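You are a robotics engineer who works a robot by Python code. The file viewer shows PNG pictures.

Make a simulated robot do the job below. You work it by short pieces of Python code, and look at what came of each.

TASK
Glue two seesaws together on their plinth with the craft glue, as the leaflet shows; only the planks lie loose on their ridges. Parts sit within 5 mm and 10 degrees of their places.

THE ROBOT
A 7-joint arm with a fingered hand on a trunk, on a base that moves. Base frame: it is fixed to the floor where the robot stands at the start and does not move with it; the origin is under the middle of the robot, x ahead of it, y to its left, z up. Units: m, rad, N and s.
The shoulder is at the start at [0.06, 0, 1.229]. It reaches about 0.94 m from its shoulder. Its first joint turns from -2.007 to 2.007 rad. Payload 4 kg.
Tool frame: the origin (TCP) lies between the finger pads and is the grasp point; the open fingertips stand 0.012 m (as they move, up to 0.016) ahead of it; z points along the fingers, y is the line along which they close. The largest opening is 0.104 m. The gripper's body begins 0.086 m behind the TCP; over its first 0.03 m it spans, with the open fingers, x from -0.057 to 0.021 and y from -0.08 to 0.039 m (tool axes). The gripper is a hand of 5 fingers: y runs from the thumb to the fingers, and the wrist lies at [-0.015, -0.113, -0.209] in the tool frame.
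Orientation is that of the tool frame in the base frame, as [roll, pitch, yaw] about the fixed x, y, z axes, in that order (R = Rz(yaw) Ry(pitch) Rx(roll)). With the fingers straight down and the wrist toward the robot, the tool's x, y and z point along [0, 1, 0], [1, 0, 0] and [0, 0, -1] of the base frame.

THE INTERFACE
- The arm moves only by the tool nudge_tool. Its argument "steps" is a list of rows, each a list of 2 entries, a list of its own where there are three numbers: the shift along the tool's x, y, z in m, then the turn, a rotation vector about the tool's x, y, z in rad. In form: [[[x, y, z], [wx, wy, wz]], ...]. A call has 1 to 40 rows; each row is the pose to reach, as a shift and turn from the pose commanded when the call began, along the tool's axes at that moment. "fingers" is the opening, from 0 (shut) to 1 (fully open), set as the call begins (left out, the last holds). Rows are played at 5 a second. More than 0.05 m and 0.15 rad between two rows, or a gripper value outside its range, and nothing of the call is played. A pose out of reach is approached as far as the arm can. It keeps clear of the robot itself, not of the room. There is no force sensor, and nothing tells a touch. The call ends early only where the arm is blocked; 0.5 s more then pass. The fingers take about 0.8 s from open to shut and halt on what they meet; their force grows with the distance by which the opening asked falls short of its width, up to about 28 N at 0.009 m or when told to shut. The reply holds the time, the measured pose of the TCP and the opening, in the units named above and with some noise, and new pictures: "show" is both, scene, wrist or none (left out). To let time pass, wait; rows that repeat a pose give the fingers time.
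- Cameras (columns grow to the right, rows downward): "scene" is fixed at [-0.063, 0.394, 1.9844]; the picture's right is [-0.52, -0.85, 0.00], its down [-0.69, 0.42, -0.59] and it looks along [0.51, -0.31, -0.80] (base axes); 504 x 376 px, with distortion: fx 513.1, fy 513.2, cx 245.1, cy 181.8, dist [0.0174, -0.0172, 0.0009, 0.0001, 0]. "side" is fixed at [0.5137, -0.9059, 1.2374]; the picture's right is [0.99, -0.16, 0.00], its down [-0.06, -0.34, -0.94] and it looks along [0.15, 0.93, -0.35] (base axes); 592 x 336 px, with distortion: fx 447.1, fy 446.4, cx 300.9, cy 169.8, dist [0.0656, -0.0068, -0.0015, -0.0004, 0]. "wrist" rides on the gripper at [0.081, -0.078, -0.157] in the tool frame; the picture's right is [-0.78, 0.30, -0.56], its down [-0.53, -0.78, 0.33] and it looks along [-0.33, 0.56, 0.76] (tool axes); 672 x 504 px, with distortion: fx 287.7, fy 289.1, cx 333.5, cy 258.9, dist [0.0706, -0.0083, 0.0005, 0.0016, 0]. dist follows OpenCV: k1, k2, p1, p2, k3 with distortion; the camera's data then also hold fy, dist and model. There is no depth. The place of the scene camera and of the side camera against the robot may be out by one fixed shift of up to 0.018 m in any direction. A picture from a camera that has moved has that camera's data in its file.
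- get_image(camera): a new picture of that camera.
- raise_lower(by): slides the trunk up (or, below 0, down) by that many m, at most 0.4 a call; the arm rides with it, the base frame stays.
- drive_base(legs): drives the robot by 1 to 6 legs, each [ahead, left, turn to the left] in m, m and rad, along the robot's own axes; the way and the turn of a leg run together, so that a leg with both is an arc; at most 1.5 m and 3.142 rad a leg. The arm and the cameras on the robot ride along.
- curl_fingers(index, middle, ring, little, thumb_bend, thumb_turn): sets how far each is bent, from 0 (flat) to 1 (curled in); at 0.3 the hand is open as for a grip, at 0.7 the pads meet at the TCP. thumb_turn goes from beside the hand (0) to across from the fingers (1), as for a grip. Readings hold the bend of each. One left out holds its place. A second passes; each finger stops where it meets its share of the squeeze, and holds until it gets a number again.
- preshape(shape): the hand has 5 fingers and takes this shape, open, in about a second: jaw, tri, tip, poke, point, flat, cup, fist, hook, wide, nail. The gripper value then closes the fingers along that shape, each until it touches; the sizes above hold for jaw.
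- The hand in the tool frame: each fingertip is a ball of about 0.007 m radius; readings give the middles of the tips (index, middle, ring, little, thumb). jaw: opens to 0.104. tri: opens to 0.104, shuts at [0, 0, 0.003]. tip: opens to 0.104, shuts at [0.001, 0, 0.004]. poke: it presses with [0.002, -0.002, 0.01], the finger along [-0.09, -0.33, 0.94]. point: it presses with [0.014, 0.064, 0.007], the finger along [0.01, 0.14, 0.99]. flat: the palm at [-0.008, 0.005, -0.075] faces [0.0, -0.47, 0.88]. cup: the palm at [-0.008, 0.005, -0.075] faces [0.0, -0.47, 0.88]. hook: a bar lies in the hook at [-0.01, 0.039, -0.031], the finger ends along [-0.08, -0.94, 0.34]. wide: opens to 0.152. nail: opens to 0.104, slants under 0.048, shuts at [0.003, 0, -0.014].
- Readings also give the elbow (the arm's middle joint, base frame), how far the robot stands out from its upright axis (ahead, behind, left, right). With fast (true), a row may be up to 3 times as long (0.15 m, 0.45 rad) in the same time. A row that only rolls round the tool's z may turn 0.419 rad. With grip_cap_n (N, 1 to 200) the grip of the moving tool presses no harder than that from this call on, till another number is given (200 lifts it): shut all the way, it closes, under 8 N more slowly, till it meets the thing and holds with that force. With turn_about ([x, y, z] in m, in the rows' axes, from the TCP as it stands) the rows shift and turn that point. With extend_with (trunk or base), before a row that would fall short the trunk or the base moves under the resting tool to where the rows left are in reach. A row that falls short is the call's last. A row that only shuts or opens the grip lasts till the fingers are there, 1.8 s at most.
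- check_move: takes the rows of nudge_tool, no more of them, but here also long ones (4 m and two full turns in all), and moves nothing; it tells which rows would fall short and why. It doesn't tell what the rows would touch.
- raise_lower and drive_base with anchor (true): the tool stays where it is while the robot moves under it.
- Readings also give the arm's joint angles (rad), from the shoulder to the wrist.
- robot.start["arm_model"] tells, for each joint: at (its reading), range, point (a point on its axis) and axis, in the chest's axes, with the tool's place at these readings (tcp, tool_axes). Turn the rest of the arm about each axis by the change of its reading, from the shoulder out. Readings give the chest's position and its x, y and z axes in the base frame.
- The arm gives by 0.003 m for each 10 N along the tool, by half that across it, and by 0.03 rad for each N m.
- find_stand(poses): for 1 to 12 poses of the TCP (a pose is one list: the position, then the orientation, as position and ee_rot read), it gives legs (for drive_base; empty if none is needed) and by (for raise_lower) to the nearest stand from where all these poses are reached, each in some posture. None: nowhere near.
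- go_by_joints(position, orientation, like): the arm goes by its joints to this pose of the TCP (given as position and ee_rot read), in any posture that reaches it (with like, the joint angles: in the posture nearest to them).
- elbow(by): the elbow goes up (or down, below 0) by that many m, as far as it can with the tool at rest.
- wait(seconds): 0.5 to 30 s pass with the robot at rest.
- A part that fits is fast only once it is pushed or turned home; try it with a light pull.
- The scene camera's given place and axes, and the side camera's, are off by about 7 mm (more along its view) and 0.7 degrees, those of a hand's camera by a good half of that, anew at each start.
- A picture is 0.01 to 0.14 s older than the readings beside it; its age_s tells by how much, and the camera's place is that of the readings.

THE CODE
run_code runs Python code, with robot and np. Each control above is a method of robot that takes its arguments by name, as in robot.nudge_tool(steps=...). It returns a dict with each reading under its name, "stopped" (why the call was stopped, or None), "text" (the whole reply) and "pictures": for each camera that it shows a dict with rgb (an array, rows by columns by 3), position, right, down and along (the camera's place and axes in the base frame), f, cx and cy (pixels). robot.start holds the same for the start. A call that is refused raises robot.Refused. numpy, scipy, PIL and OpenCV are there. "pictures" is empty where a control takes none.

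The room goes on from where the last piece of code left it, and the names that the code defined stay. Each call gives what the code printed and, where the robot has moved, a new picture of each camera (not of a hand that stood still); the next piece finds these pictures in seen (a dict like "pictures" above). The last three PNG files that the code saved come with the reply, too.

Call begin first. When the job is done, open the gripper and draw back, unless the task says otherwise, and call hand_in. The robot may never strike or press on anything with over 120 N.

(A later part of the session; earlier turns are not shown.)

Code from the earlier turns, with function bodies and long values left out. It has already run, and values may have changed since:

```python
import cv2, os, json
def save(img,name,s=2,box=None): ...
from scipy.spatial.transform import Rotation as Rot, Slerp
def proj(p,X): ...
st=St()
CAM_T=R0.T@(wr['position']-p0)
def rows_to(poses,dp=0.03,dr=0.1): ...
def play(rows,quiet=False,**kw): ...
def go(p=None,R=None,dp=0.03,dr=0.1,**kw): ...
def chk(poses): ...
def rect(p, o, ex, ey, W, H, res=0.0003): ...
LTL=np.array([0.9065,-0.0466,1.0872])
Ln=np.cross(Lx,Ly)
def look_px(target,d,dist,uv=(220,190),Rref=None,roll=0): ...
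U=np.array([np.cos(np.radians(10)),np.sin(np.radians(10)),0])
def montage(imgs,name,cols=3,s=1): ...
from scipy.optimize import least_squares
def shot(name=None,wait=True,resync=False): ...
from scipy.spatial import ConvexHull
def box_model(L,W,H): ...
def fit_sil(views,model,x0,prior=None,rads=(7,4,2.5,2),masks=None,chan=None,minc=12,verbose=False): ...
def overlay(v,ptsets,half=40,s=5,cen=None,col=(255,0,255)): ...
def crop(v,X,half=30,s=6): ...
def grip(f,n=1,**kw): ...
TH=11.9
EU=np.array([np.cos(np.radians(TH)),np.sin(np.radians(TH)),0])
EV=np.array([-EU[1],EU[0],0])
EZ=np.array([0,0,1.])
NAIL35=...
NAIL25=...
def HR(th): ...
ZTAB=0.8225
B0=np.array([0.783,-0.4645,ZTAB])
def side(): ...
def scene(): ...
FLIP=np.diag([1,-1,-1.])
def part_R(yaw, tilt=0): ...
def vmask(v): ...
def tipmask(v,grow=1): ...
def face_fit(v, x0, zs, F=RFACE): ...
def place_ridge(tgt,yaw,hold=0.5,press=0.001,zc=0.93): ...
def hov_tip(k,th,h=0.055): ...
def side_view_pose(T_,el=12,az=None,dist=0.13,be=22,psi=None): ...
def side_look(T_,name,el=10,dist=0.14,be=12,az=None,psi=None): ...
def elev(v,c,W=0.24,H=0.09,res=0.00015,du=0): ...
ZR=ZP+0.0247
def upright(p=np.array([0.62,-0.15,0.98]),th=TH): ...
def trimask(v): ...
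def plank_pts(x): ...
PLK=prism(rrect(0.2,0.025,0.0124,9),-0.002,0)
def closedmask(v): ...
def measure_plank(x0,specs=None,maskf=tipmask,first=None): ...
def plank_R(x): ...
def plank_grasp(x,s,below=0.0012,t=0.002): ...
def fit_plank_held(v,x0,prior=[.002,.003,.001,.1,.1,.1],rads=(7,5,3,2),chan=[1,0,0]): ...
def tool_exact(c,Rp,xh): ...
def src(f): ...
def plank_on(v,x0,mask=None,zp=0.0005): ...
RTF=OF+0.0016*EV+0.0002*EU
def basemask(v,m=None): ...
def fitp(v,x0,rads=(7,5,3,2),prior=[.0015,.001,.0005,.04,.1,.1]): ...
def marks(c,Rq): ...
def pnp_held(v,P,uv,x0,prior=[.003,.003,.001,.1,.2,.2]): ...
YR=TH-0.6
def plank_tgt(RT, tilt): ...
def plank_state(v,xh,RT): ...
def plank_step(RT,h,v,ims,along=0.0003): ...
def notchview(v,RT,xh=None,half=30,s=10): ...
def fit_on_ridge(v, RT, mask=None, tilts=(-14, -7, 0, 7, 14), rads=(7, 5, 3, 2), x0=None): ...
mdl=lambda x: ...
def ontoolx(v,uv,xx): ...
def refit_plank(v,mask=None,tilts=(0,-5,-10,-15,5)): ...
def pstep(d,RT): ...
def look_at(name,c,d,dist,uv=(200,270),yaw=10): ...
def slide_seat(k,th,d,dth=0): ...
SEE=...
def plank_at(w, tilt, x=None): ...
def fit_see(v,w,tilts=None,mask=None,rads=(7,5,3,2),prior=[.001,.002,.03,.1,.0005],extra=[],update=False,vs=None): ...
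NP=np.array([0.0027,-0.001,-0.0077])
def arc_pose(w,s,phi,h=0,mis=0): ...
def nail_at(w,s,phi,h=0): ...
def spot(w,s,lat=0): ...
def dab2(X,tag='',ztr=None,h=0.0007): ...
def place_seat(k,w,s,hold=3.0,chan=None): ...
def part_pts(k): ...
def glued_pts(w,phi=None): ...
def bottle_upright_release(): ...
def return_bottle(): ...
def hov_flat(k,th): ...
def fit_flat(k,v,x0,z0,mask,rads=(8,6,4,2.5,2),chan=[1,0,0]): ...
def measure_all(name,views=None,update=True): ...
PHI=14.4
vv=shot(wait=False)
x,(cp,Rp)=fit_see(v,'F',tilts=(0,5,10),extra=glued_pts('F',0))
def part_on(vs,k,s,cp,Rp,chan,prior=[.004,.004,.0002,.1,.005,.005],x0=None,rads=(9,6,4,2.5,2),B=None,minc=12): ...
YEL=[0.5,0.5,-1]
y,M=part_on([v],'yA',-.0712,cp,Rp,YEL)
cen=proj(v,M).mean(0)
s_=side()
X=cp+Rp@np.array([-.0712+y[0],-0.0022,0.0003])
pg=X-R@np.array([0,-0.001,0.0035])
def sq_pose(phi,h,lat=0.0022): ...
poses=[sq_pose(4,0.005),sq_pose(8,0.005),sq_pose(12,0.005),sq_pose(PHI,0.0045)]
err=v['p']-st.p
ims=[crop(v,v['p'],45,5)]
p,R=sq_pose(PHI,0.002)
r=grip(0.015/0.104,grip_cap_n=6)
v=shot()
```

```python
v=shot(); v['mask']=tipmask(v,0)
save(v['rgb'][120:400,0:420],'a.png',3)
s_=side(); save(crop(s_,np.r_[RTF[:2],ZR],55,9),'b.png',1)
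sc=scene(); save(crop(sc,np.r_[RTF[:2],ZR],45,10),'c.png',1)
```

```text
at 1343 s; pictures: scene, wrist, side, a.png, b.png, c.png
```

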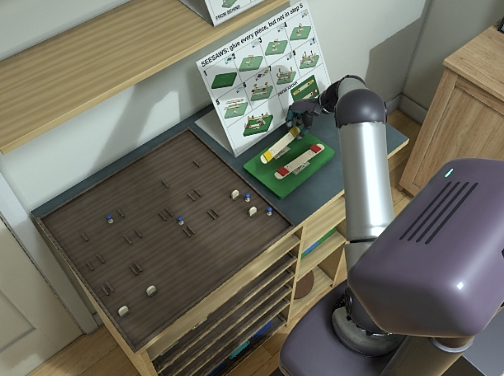

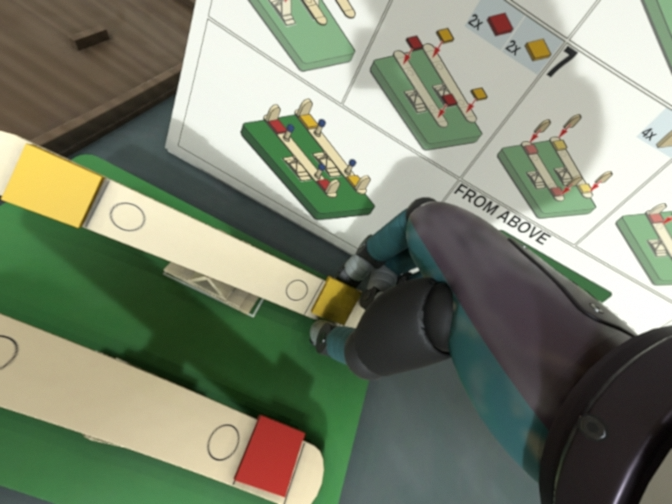

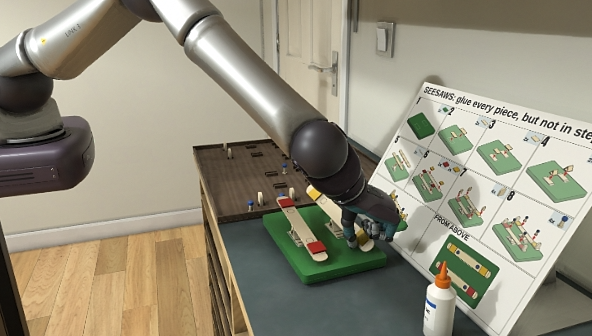

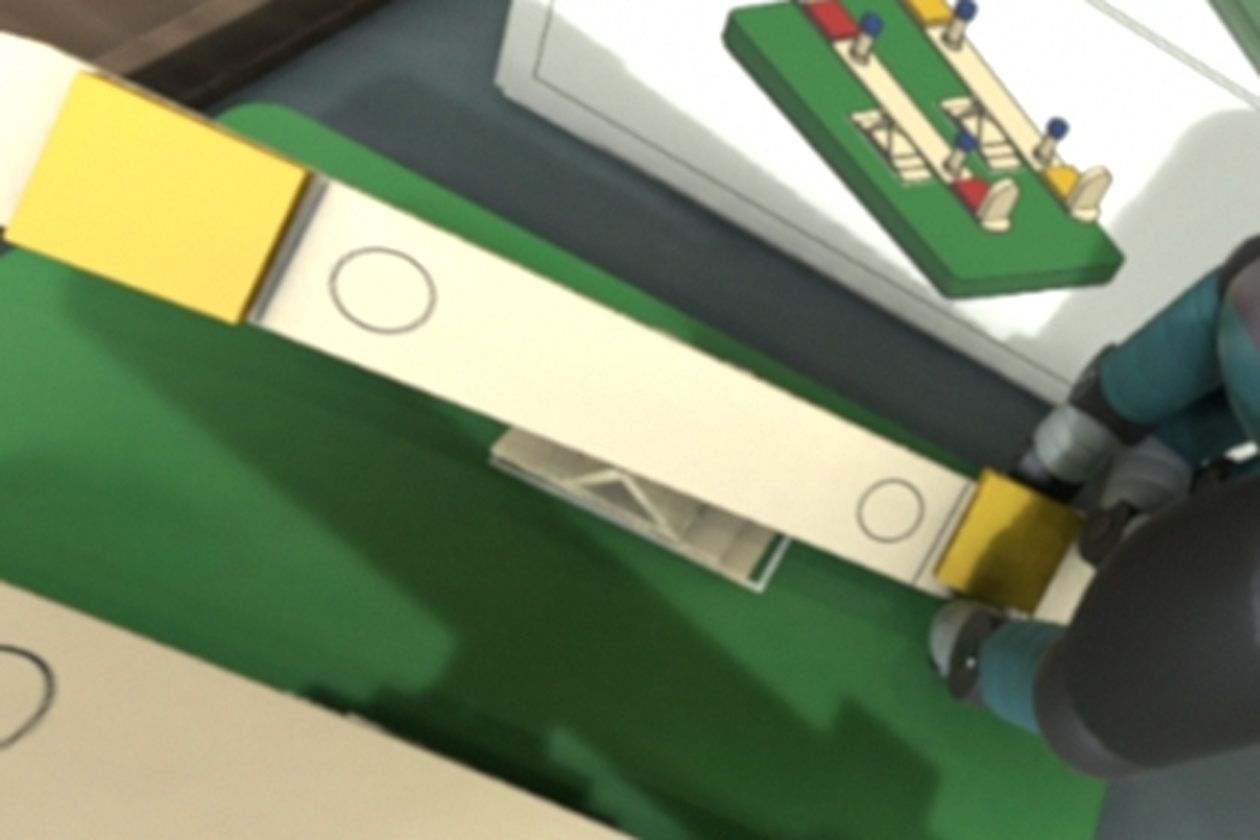

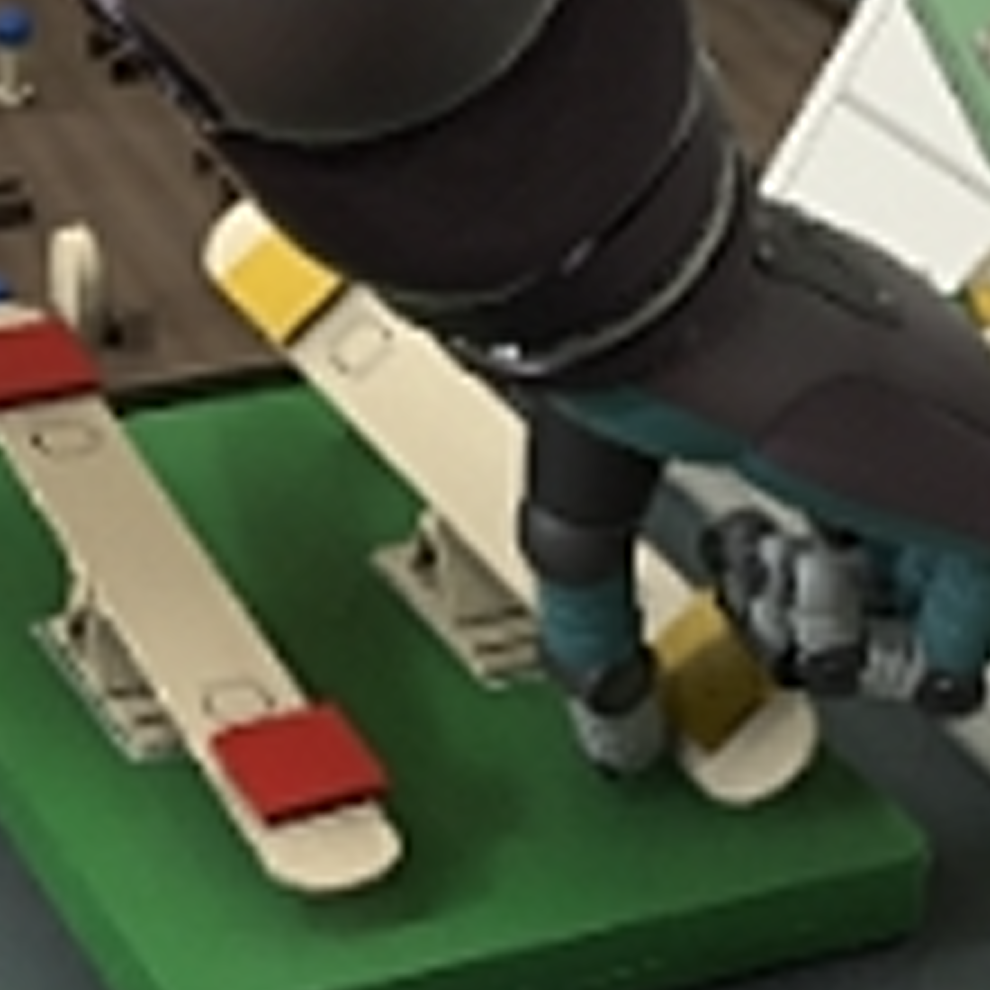

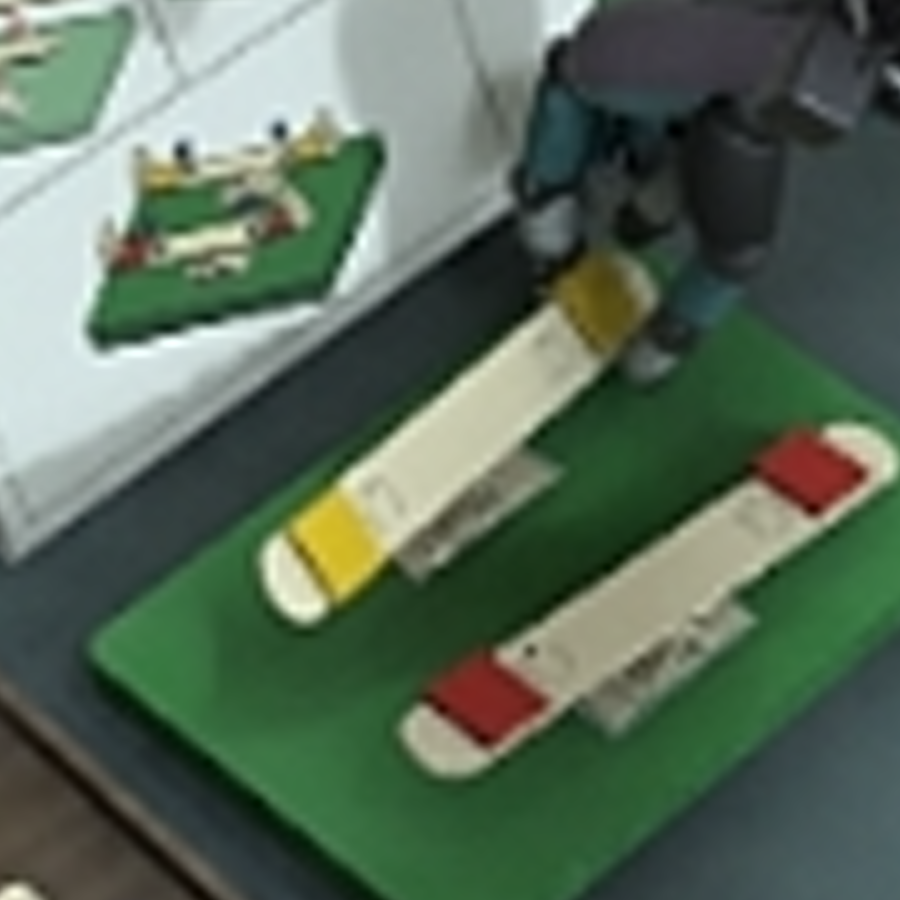

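```python
P=np.array([[.046,0,0],[-.046,0,0],[.0585,-.0125,0],[.0585,.0125,0],[-.0585,-.0125,0],[-.0585,.0125,0]])
uv=(np.array([(383,290),(890,510),(328,180),(260,316),(969,486),(920,580)])+0.5)/3-0.5+[0,120]
A0=np.r_[RTF[:2],ZR]
def pose6(x): return A0+x[0]*EV+x[1]*EU+x[2]*EZ, part_R(YR+np.degrees(x[3]),np.degrees(x[4]))@Rot.from_euler('x',-x[5]).as_matrix()
def r_(x):
    c,Rq=pose6(x); return (proj(v,P@Rq.T+c)-uv).ravel()
s=least_squares(r_,[0,0,0.008,0,0.2,0.5]); x6=s.x; print(x6[:3]*1000,np.degrees(x6[3:]),np.round(s.fun,1))
def pr6(x): print('centre along %.1f across %.1f up %.1f yaw %.1f tilt %.1f roll(far up) %.1f'%(*(x[:3]*1000),*np.degrees(x[3:])))
def fit6(v,x0,rads=(4,3,2),prior=[.003,.003,.003,.05,.05,.2]):
    c,Rq=pose6(x0); m=basemask(v,vmask(v))
    for s_ in (.0712,-.0728):
        uv=proj(v,(box_model(.03,.036,.004)+[s_,-0.001,0])@Rq.T+c); cv2.fillPoly(m,[np.round(uv[ConvexHull(uv).vertices]).astype(np.int32)],1)
    x,rms=fit_sil([v],lambda x:PLK@pose6(x)[1].T+pose6(x)[0],x0,prior=prior,masks=m,chan=[1,0,0],rads=rads); pr6(x); print(rms); return x
c,Rq=pose6(x6)
for nm,q in dict(cleatLnear=[.004,.0125,-.0045],cleatRnear=[-.004,.0125,-.0045],undernear=[0,.0125,-.002],underfar=[0,-.0125,-.002],endR=[-.1,0,-.002],endL=[.1,0,-.002]).items():
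    d=Rq@q+c-A0; print(nm,np.round([d@EV*1e3,d@EU*1e3,d[2]*1e3],1))
for i in (0,4): print('tip',i,np.round(Rq.T@(v['p']+v['R']@v['tips'][i]-c)*1000,1))
y2,M2=part_on([v],'yA',-.0712,c,Rq,YEL,x0=np.array([-.0016,.004,0,0.03,0,0])); y3,M3=part_on([v],'yB',.0712,c,Rq,YEL)
save(overlay(v,[PLK@Rq.T+c,M2,M3]+marks(c,Rq),200,3,cen=(200,260))[200:900],'a.png',1)
```

```text
[-2.976  -1.963   8.4112] [ 9.3818 11.133  43.5181] [ 1.  -0.2  0.1 -0.  -0.8 -1.   0.4  1.3  1.2 -1.2 -2.1  1.2]
cleatLnear [ 2.3 -8.8 -2.5]
cleatRnear [-5.5 -7.6 -4. ]
undernear [-2.2 -9.9 -1.5]
underfar [-2.7  8.6 15.4]
endR [-99.5  14.3 -12.3]
endL [ 94.5 -15.6  26.3]
tip 0 [-75.1  -4.2 -13.4]
tip 4 [-71.8  16.2   6.4]
yA along -1.0 across 4.3 up -0.1 yaw 0.9 roll 0.0 pitch -7.1 [(68, 0.59)]
yB along 0.8 across 0.1 up 3.1 yaw 1.6 roll 5.6 pitch 1.7 [(171, 0.2)]
at 1343 s; pictures: a.png
```

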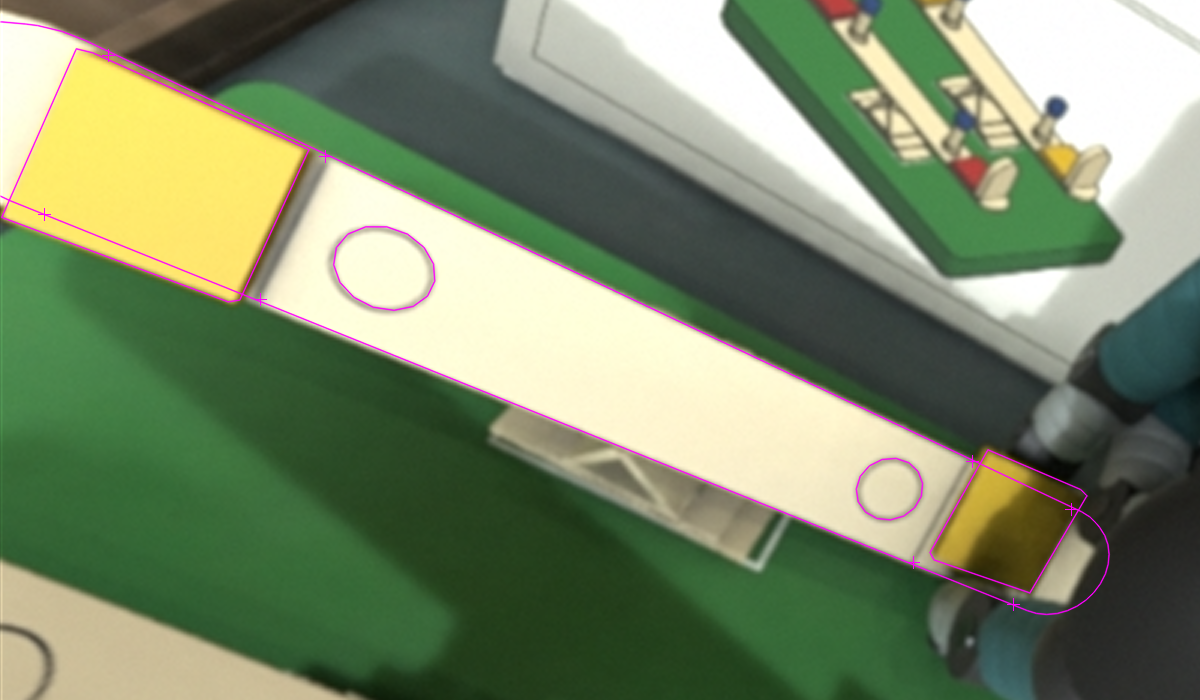

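```python
ims=[]
for w_ in (0.020,0.025,0.030,0.036,0.044):
    r=grip(w_/0.104); v=shot(wait=False); ims.append(v['rgb'][130:390,0:420].copy())
print(st.last['clock']); v['mask']=tipmask(v,0)
montage(ims,'a.png',cols=3)
```

```text
1346.6
at 1347 s; pictures: scene, wrist, side, a.png
```

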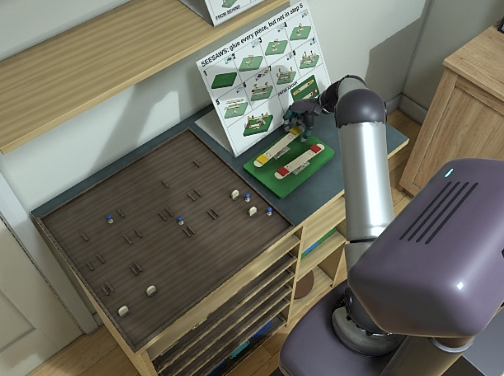

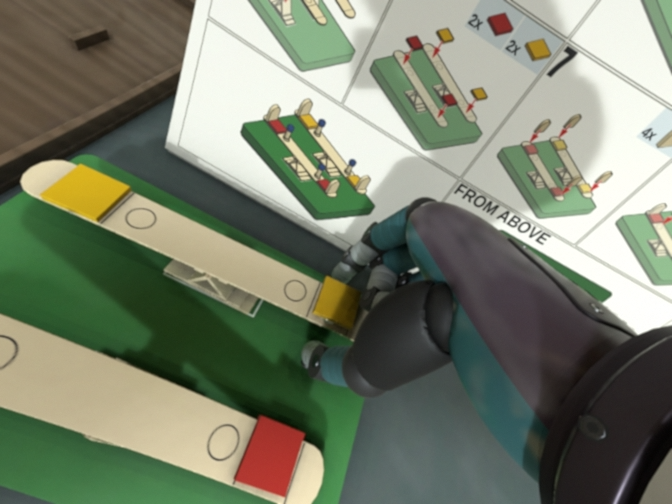

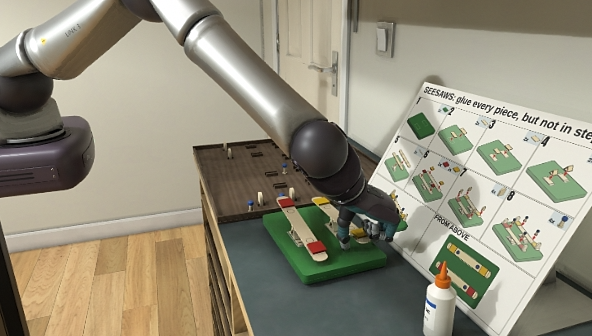

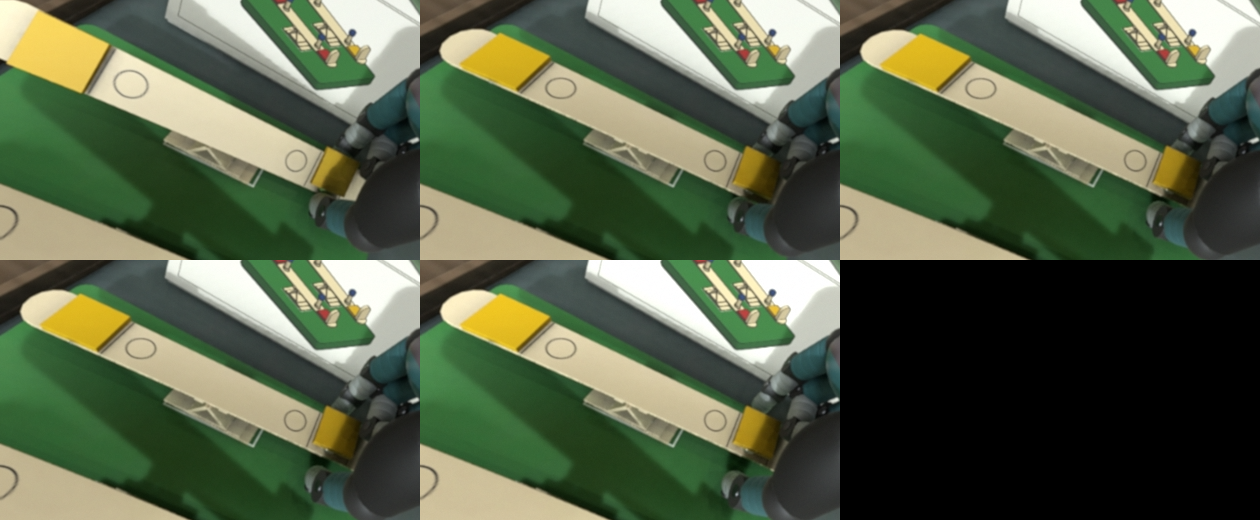

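```python
SEE['F']['x']=np.array([-0.0008,0.001,np.radians(5),0,0])
x,(cp,Rp)=fit_see(v,'F',tilts=(0,3),extra=[(box_model(.03,.036,.004)+[s_,-0.002,0])@plank_at('F',0)[1].T+plank_at('F',0)[0] for s_ in (.0712,-.0728)],rads=(9,7,5,3,2),prior=[.001,.003,.06,.1,.0005],update=True)
for i in (0,1,4): print('tip',i,np.round(Rp.T@(v['p']+v['R']@v['tips'][i]-cp)*1000,1))
y2,M2=part_on([v],'yA',-.0712,cp,Rp,YEL,x0=np.array([-.0016,.004,0,0.03,0,0]))
save(overlay(v,[PLK@Rp.T+cp,M2]+marks(cp,Rp),200,3,cen=(200,260))[200:900],'a.png',1)
```

```text
F along -0.4 across 1.8 yaw 2.4 tilt -0.2 up -0.1 [(249, 0.09)]
tip 0 [-72.2 -33.1 -15.3]
tip 1 [-93.8   1.   31. ]
tip 4 [-72.6  26.4 -14.8]
yA along -2.1 across 4.5 up -0.1 yaw 1.8 roll 0.0 pitch -0.0 [(81, 0.34)]
at 1347 s; pictures: a.png
```

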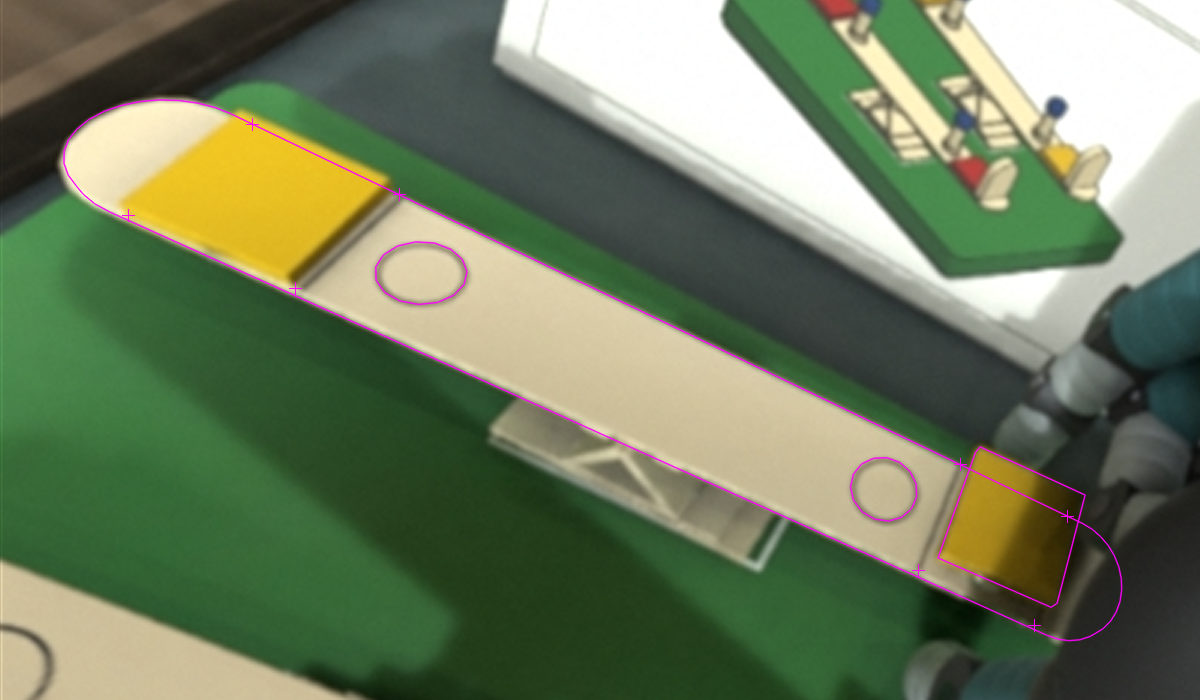

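```python
SEE['F']['x'][3:]=0
go(st.p+[0,0,0.045],dp=0.012,quiet=True); st.last=robot.preshape(shape='nail')
X,Rq=arc_pose('F',-.073,0,-0.0012); R=Rq@FLIP; pg=X+0.0022*EU-R@np.array([0.0027,-0.001,-0.0077])
go(pg+[0,0,0.028],R,fingers=0.04/0.104,dr=0.13,quiet=True); grip(0.04/0.104)
go(pg+[0,0,0.009],R,dp=0.012,quiet=True); v=shot(wait=False); v['mask']=NAIL35; err=v['p']-st.p
x,(cp,Rp)=fit_see(v,'F',tilts=(0,),extra=[(box_model(.03,.036,.004)+[s_,-0.002,0])@plank_at('F',0)[1].T+plank_at('F',0)[0] for s_ in (.0712,-.0728)])
go(pg-0.7*err,R,dp=0.005,quiet=True); v=shot(wait=False); print('nail above plank underside',(v['p'][2]+0.0077-ZR)*1000,R.T@(v['p']-pg)*1000)
ims=[crop(v,X,45,5)]
r=grip(0.012/0.104,grip_cap_n=3); print(r['gripper_width'],r['clock']); v=shot(wait=False); ims.append(crop(v,X,45,5)); v['mask']=NAIL25
montage(ims,'a.png',cols=2)
```

```text
F along 0.3 across 2.3 yaw 2.4 tilt -0.4 up -1.1 [(252, 0.12)]
nail above plank underside 3.763368594600136 [-0.2099 -0.9123 -2.9634]
0.0201 1354.4
at 1355 s; pictures: scene, wrist, side, a.png
```

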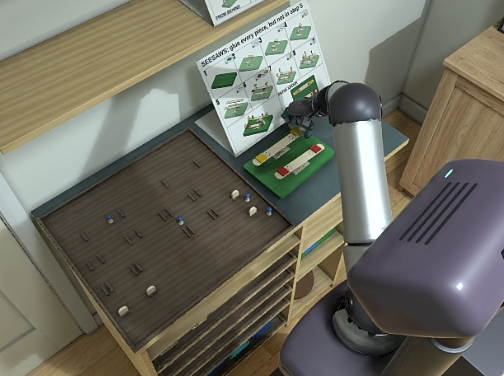

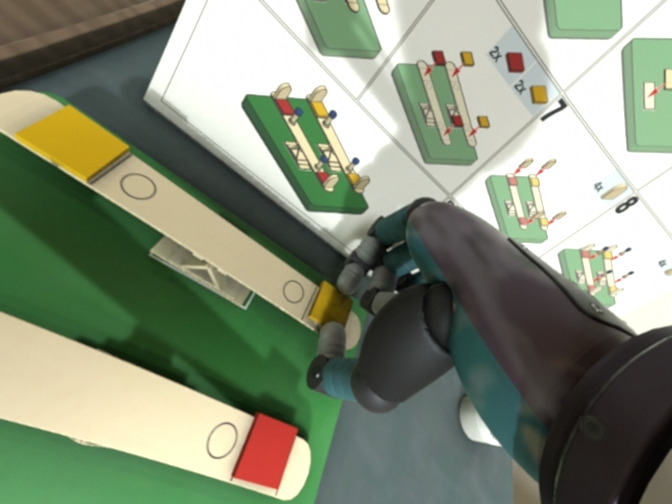

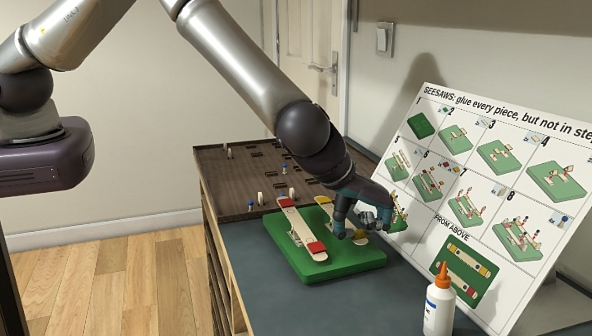

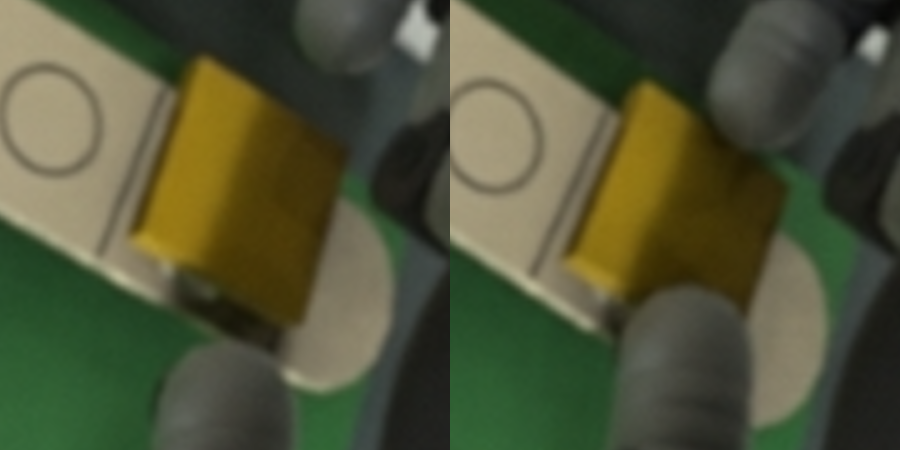

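```python
grip(0.04/0.104); v=shot(wait=False)
def hz(v): return (v['p'][2]+0.0077-ZR)
print(hz(v)*1000)
for i in range(3):
    e=hz(v)-0.0004
    if abs(e)<0.0005: break
    go(st.p-[0,0,0.85*e],quiet=True); v=shot(wait=False); print(hz(v)*1000)
v['mask']=NAIL35
x,(cp,Rp)=fit_see(v,'F',tilts=(0,),extra=[(box_model(.03,.036,.004)+[s_,-0.002,0])@plank_at('F',0)[1].T+plank_at('F',0)[0] for s_ in (.0712,-.0728)])
print('nail pt in plank frame',Rp.T@(v['p']+v['R']@NP-cp)*1000)
ims=[crop(v,X,45,5)]
r=grip(0.012/0.104,grip_cap_n=3); print(r['gripper_width'],r['clock']); v=shot(wait=False); ims.append(crop(v,X,45,5)); v['mask']=NAIL25
montage(ims,'a.png',cols=2)
```

```text
3.4982279983737374
0.6715732087620996
F along 0.6 across 2.7 yaw -1.4 tilt -0.4 up -0.2 [(253, 0.11)]
nail pt in plank frame [-73.7097  -5.4703  -1.6452]
0.0249 1361.3
at 1362 s; pictures: scene, wrist, side, a.png
```

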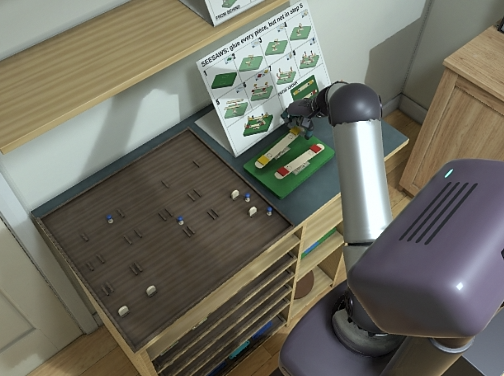

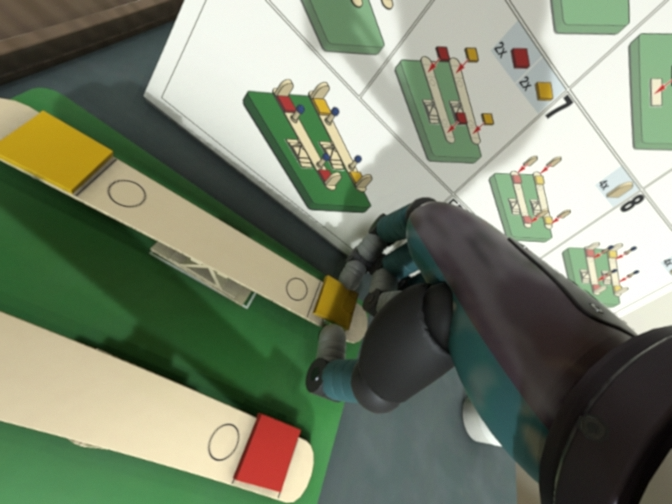

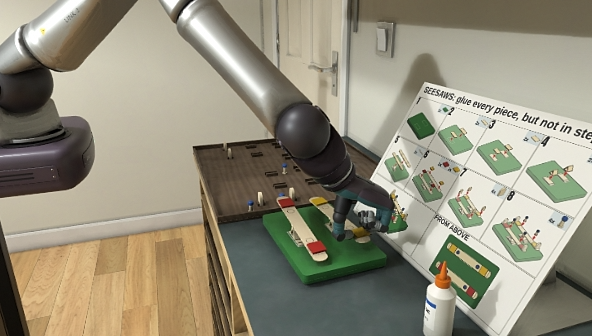

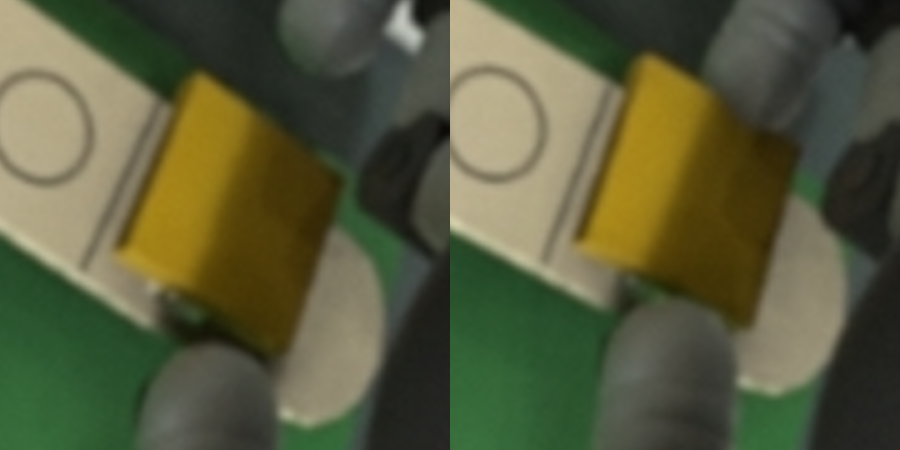

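```python
ims=[]
def seat_state(v):
    v['mask']=NAIL25
    c0,R0=plank_at('F',0)
    x,(cp,Rp)=fit_see(v,'F',tilts=(0,),extra=[(box_model(.03,.036,.004)+[s_,-0.002,0])@R0.T+c0 for s_ in (.0712,-.0728)],rads=(12,9,6,4,3,2),prior=[.001,.003,.06,.1,.0005],update=True)
    y2,M2=part_on([v],'yA',-.0712,cp,Rp,YEL,x0=np.array([-.0016,.004,0,0.03,0,0])); return y2
for cap in (5,7.5):
    r=grip(0.016/0.104,n=4,grip_cap_n=cap); v=shot(wait=False); print(cap,r['gripper_width'],r['clock'],v['tips'][[0,4]].ravel()); ims.append(crop(v,X,45,5))
    if r['gripper_width']<0.0232: break
y2=seat_state(v); montage(ims,'a.png',cols=2)
```

```text
5 0.0217 1369.5 [ 0.0026  0.0179 -0.013   0.0035 -0.022  -0.0143]
F along 0.2 across -1.9 yaw 4.1 tilt 0.4 up 4.4 [(251, 0.09)]
yA along -0.7 across 4.3 up -0.0 yaw 0.7 roll -0.0 pitch -0.0 [(42, 0.28)]
at 1370 s; pictures: scene, wrist, side, a.png
```

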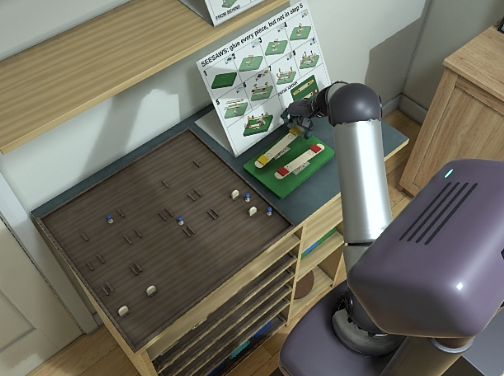

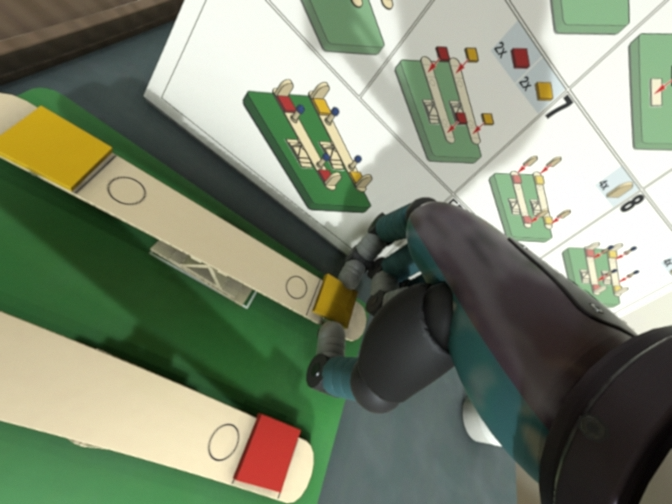

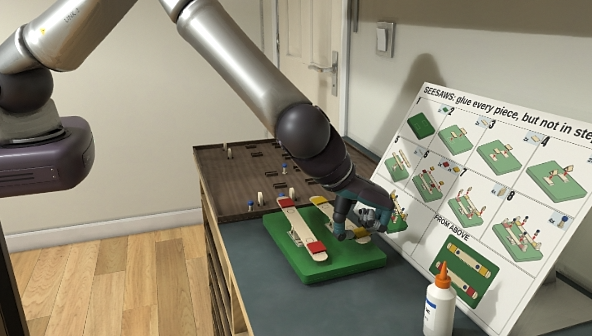

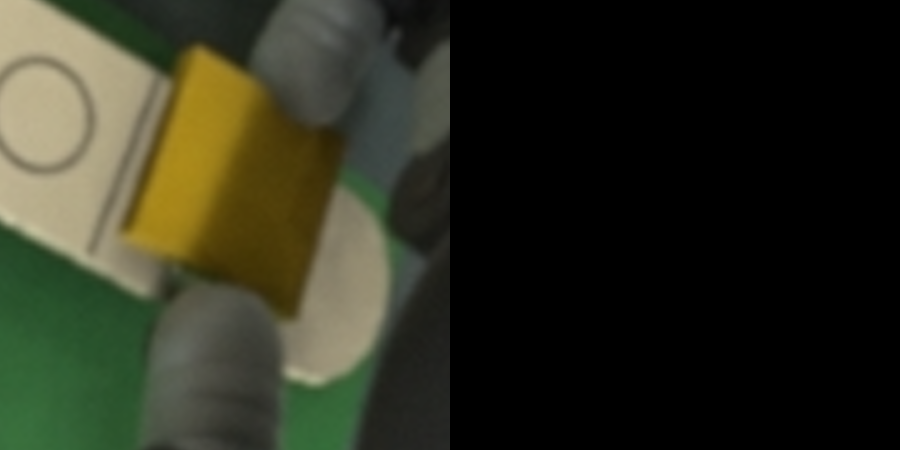

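```python
ims=[]
for w_ in (0.027,0.033,0.041):
    r=grip(w_/0.104,grip_cap_n=3); v=shot(wait=False); ims.append(v['rgb'][80:390,0:420].copy())
SEE['F']['x']=np.array([0.0003,0.002,np.radians(2.5),0,0]); v['mask']=NAIL35
c0,R0=plank_at('F',0)
x,(cp,Rp)=fit_see(v,'F',tilts=(0,),extra=[(box_model(.03,.036,.004)+[s_,-0.002,0])@R0.T+c0 for s_ in (.0712,-.0728)],rads=(12,9,6,4,3,2),prior=[.001,.003,.06,.1,.0005],update=True)
for i in (0,4): print('tip',i,np.round(Rp.T@(v['p']+v['R']@v['tips'][i]-cp)*1000,1))
montage(ims,'a.png',cols=3)
```

```text
F along 1.0 across 0.1 yaw 3.8 tilt -0.4 up -0.1 [(235, 0.09)]
tip 0 [-76.2 -30.8   5.1]
tip 4 [-74.9  24.7   5.8]
at 1372 s; pictures: scene, wrist, side, a.png
```

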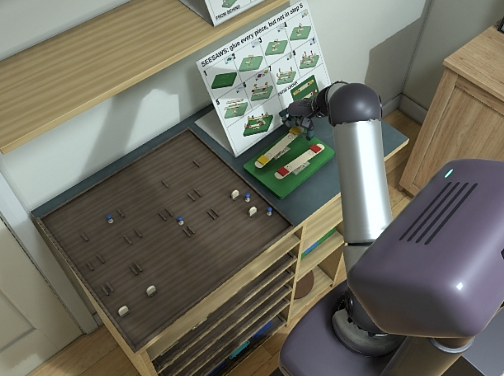

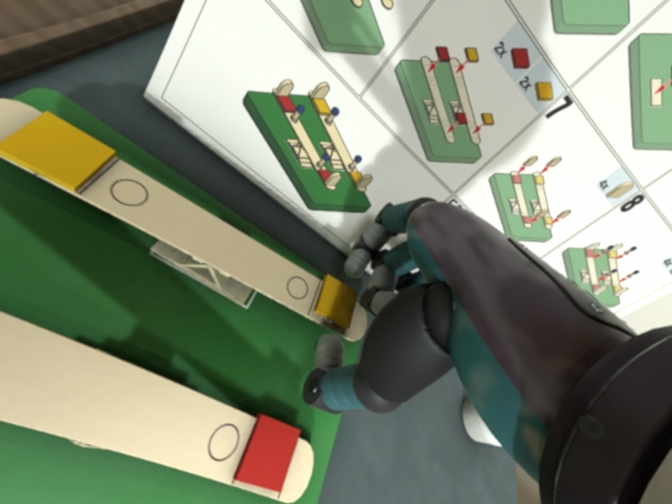

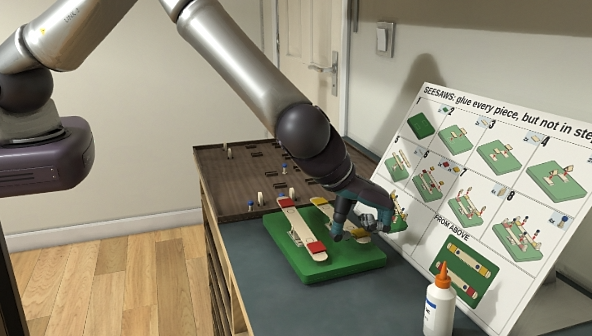

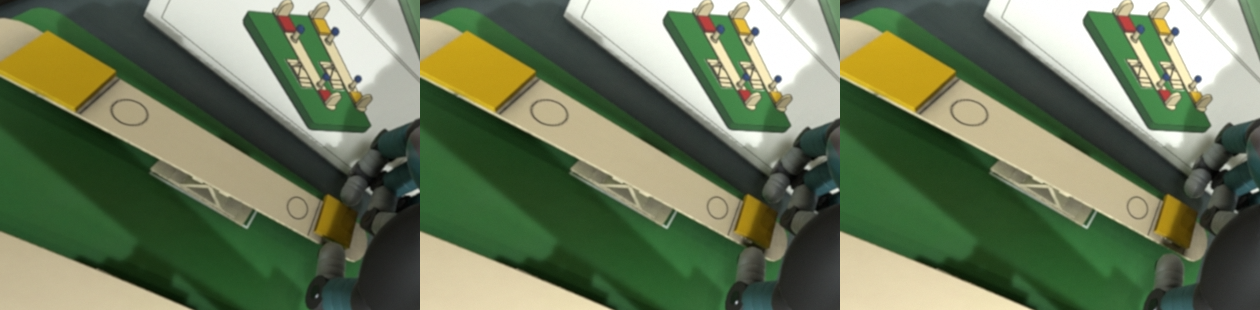

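```python
go(st.p+[0,0,0.04],dp=0.01,quiet=True); grip(0.012/0.104)
def above(name,X,dist=0.185,uv=(180,230),yaw=TH+35,d=(0,0,-1)):
    pp,RR=look_px(X,d,dist,uv=uv,Rref=HR(yaw))
    low=min((pp+RR@q)[2] for q in np.array([[0,0,0.0],[-.058,.04,-.02],[-.058,-.0,-.02],[0,.06,-.03],[0,-.055,-.01],[.024,0,0]]))
    far=max((pp+RR@q)@U-(pp+RR@q)[2]*0.45 for q in np.array([[0,0,0.0],[-.058,.05,-.02],[-.058,.05,-.09],[0,.06,-.03],[0,.05,-.09]]))+0.45*ZTAB
    print(name,'low',round(low,3),'leaflet u at table',round(far,3)); assert low>0.895 and far<0.735
    a=st.p.copy(); a[2]=max(a[2],pp[2]); path=[(a,st.R),(pp,RR)]; c_=chk(path); assert c_.startswith('every'),c_
    play(rows_to(path,0.03,0.12),quiet=True); v=shot(name,resync=True); v['mask']=NAIL25
    im=np.mean([v['rgb']]+[robot.get_image(camera='wrist')['pictures']['wrist']['rgb'] for _ in range(2)],0); v['rgb']=im.round().astype('u1'); return v
print(LTL,Ln)
X=arc_pose('F',-.0712,0)[0]
for yw in (TH,TH+35,TH-30,TH-60):
    for uv in ((180,230),(150,300)):
        pp,RR=look_px(X,(0,0,-1),0.185,uv=uv,Rref=HR(yw)); print(yw,uv,np.round(pp-X,3),np.round(RR[:,2],2))
```

```text
[ 0.9065 -0.0466  1.0872] [ 0.8577  0.15   -0.4914]
11.9 (180, 230) [ 0.027 -0.094  0.019] [-0.39 -0.19 -0.9 ]
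11.9 (150, 300) [ 0.06  -0.079  0.019] [-0.21 -0.11 -0.97]
46.9 (180, 230) [ 0.076 -0.062  0.019] [-0.21 -0.38 -0.9 ]
46.9 (150, 300) [ 0.094 -0.03   0.019] [-0.11 -0.21 -0.97]
-18.1 (180, 230) [-0.024 -0.095  0.019] [-0.43  0.03 -0.9 ]
-18.1 (150, 300) [ 0.013 -0.098  0.019] [-0.23  0.01 -0.97]
-48.1 (180, 230) [-0.068 -0.071  0.019] [-0.36  0.24 -0.9 ]
-48.1 (150, 300) [-0.038 -0.091  0.019] [-0.2   0.13 -0.97]
at 1376 s; pictures: scene, wrist, side
```

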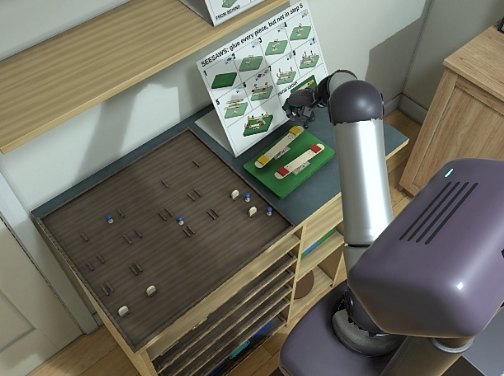

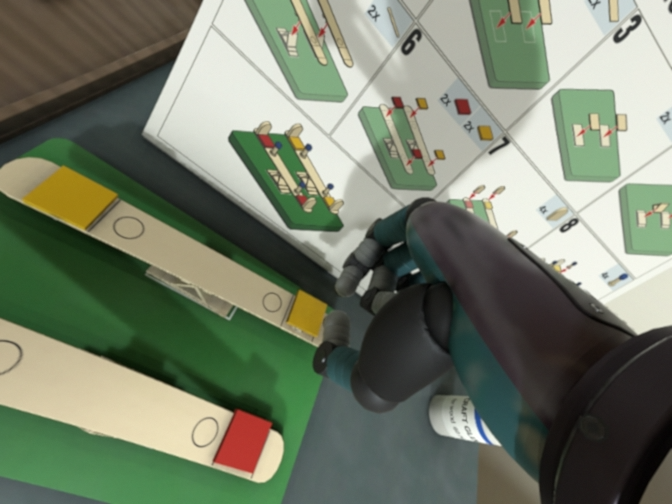

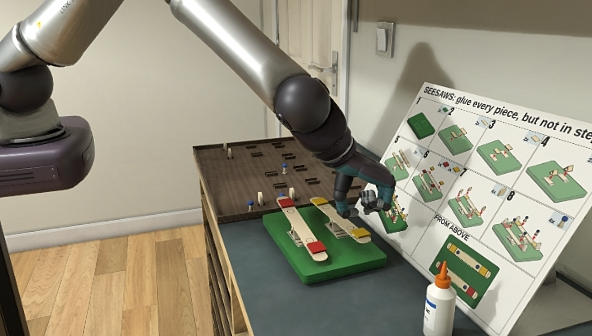

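```python
def above(name,X,dist=0.185,uv=(180,230),yaw=TH-60,d=(0,0,-1),lowmin=0.885):
    pp,RR=look_px(X,d,dist,uv=uv,Rref=HR(yaw))
    Q=np.array([[0,0,-0.006],[-.058,.04,-.02],[-.058,-.0,-.02],[0,.06,-.03],[0,-.055,-.005],[.024,0,-.006],[-.058,.05,-.09],[0,.05,-.09],[.1,-.09,-.157],[.1,-.06,-.157]])@RR.T+pp
    low=Q[:,2].min(); far=(Q@U-(Q[:,2]-ZTAB)*0.565).max(); db=np.linalg.norm((Q-B0)[:,:2],axis=1).min()
    print(name,'low',round(low,3),'leaflet',round(far,3),'bottle',round(db,3)); assert low>lowmin and far<0.725 and (db>0.05 or low>0.94)
    a=st.p.copy(); a[2]=max(a[2],pp[2]+0.015); path=[(a,st.R),(np.r_[pp[:2],a[2]],RR),(pp,RR)]; c_=chk(path); assert c_.startswith('every'),c_
    play(rows_to(path,0.03,0.12),quiet=True); v=shot(name,resync=True); v['mask']=NAIL25
    im=np.mean([v['rgb']]+[robot.get_image(camera='wrist')['pictures']['wrist']['rgb'] for _ in range(2)],0); v['rgb']=im.round().astype('u1'); return v
va=above('oa',X,dist=0.183)
def planar(v,cp,Rp,s,h,L=0.075,W=0.05,res=0.00008):
    o=cp+Rp@np.array([s+L/2,-W/2,h]); return rect(v,o,-Rp[:,0],Rp[:,1],L,W,res)
c0,R0=plank_at('F',0); ex=[(box_model(.027,.027,.004)+[s_,t_,0])@R0.T+c0 for s_,t_ in ((.0712,0),(-.0728,-0.0044))]
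x,(cp,Rp)=fit_see(va,'F',tilts=(0,),extra=ex,rads=(6,4,3,2),prior=[.001,.003,.06,.1,.0005])
y2,M2=part_on([va],'yA',-.0712,cp,Rp,YEL,x0=np.array([-.0016,.004,0,0.03,0,0]))
save(np.vstack([planar(va,cp,Rp,-.0712,0),planar(va,cp,Rp,-.0712,0.003)]),'a.png',1); print(Rp.T@(va['position']-cp))
```

```text
oa low 0.888 leaflet 0.59 bottle 0.097
F along 0.5 across -0.3 yaw 4.1 tilt -2.0 up 0.0 [(160, 0.11)]
yA along -1.8 across 4.4 up -3.2 yaw 1.2 roll -0.0 pitch 0.0 [(127, 0.18)]
[-0.0764 -0.0005  0.1772]
at 1379 s; pictures: scene, wrist, side, a.png
```

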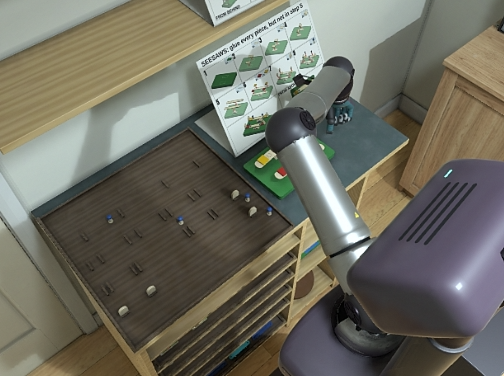

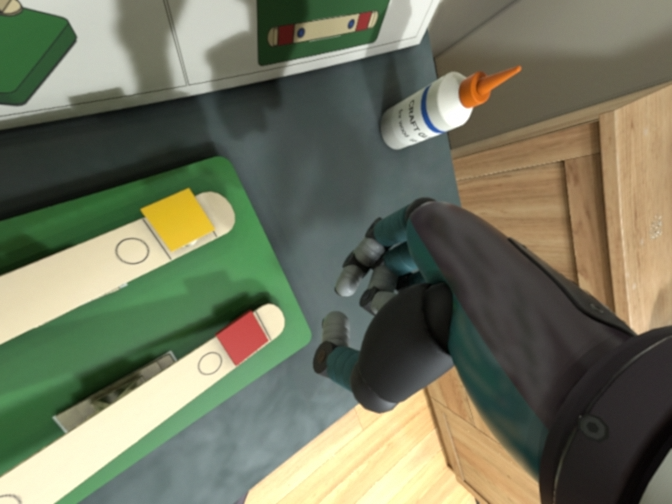

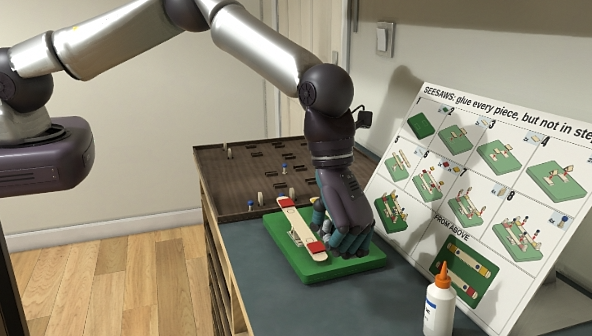

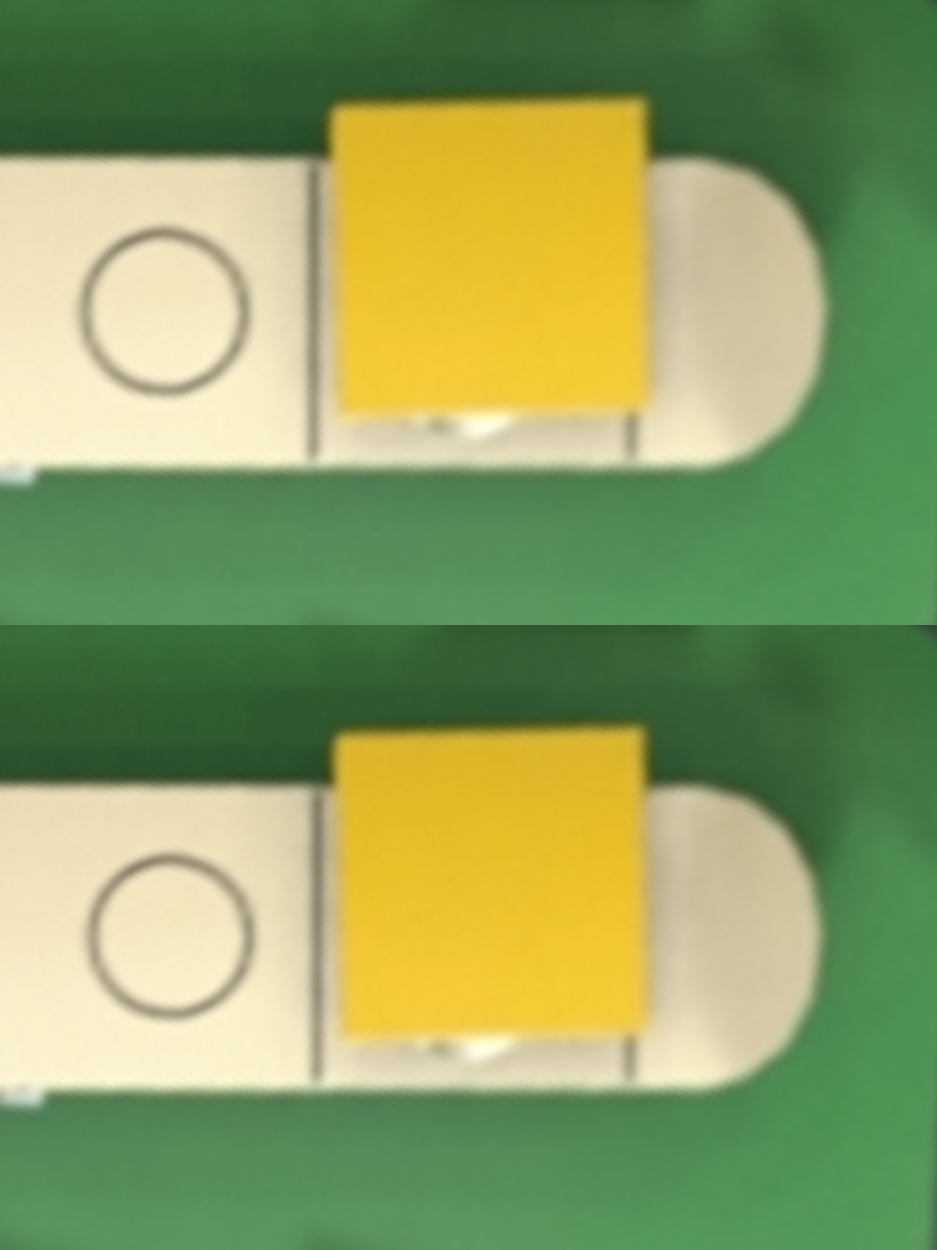

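```python
SEE['F']['x'][:3]=[0.0006,0,np.radians(3.9)]
go(st.p+[0,0,0.06],quiet=True); go(np.array([0.62,-0.2,0.98]),HR(TH),dp=0.04,dr=0.13,quiet=True)
T=arc_pose('F',-.0712,0)[0]
pp,RR=side_view_pose(T,el=9,dist=0.155,be=12); print(pp,pp+RR@CAM_T,(pp+RR@CAM_T)@U)
vb=side_look(T,'e3',el=9,dist=0.155); vb['rgb']=np.mean([vb['rgb']]+[robot.get_image(camera='wrist')['pictures']['wrist']['rgb'] for _ in range(2)],0).round().astype('u1')
def front(v,w,s,lat,L=0.07,H=0.03,res=0.00006,phi=None):
    cp,Rp=plank_at(w,np.degrees(SEE[w]['x'][3]) if phi is None else phi); o=cp+Rp@np.array([s+L/2,-lat,H*0.7]); return rect(v,o,-Rp[:,0],-Rp[:,2],L,H,res)
save(np.vstack([front(vb,'F',-.0712,-0.0082),front(vb,'N',-.0712,-0.0105)]),'a.png',1)
```

```text
[ 0.7537 -0.2355  0.9382] [ 0.5759 -0.296   0.8935] 0.5157341308597767
at 1389 s; pictures: scene, wrist, side, a.png
```

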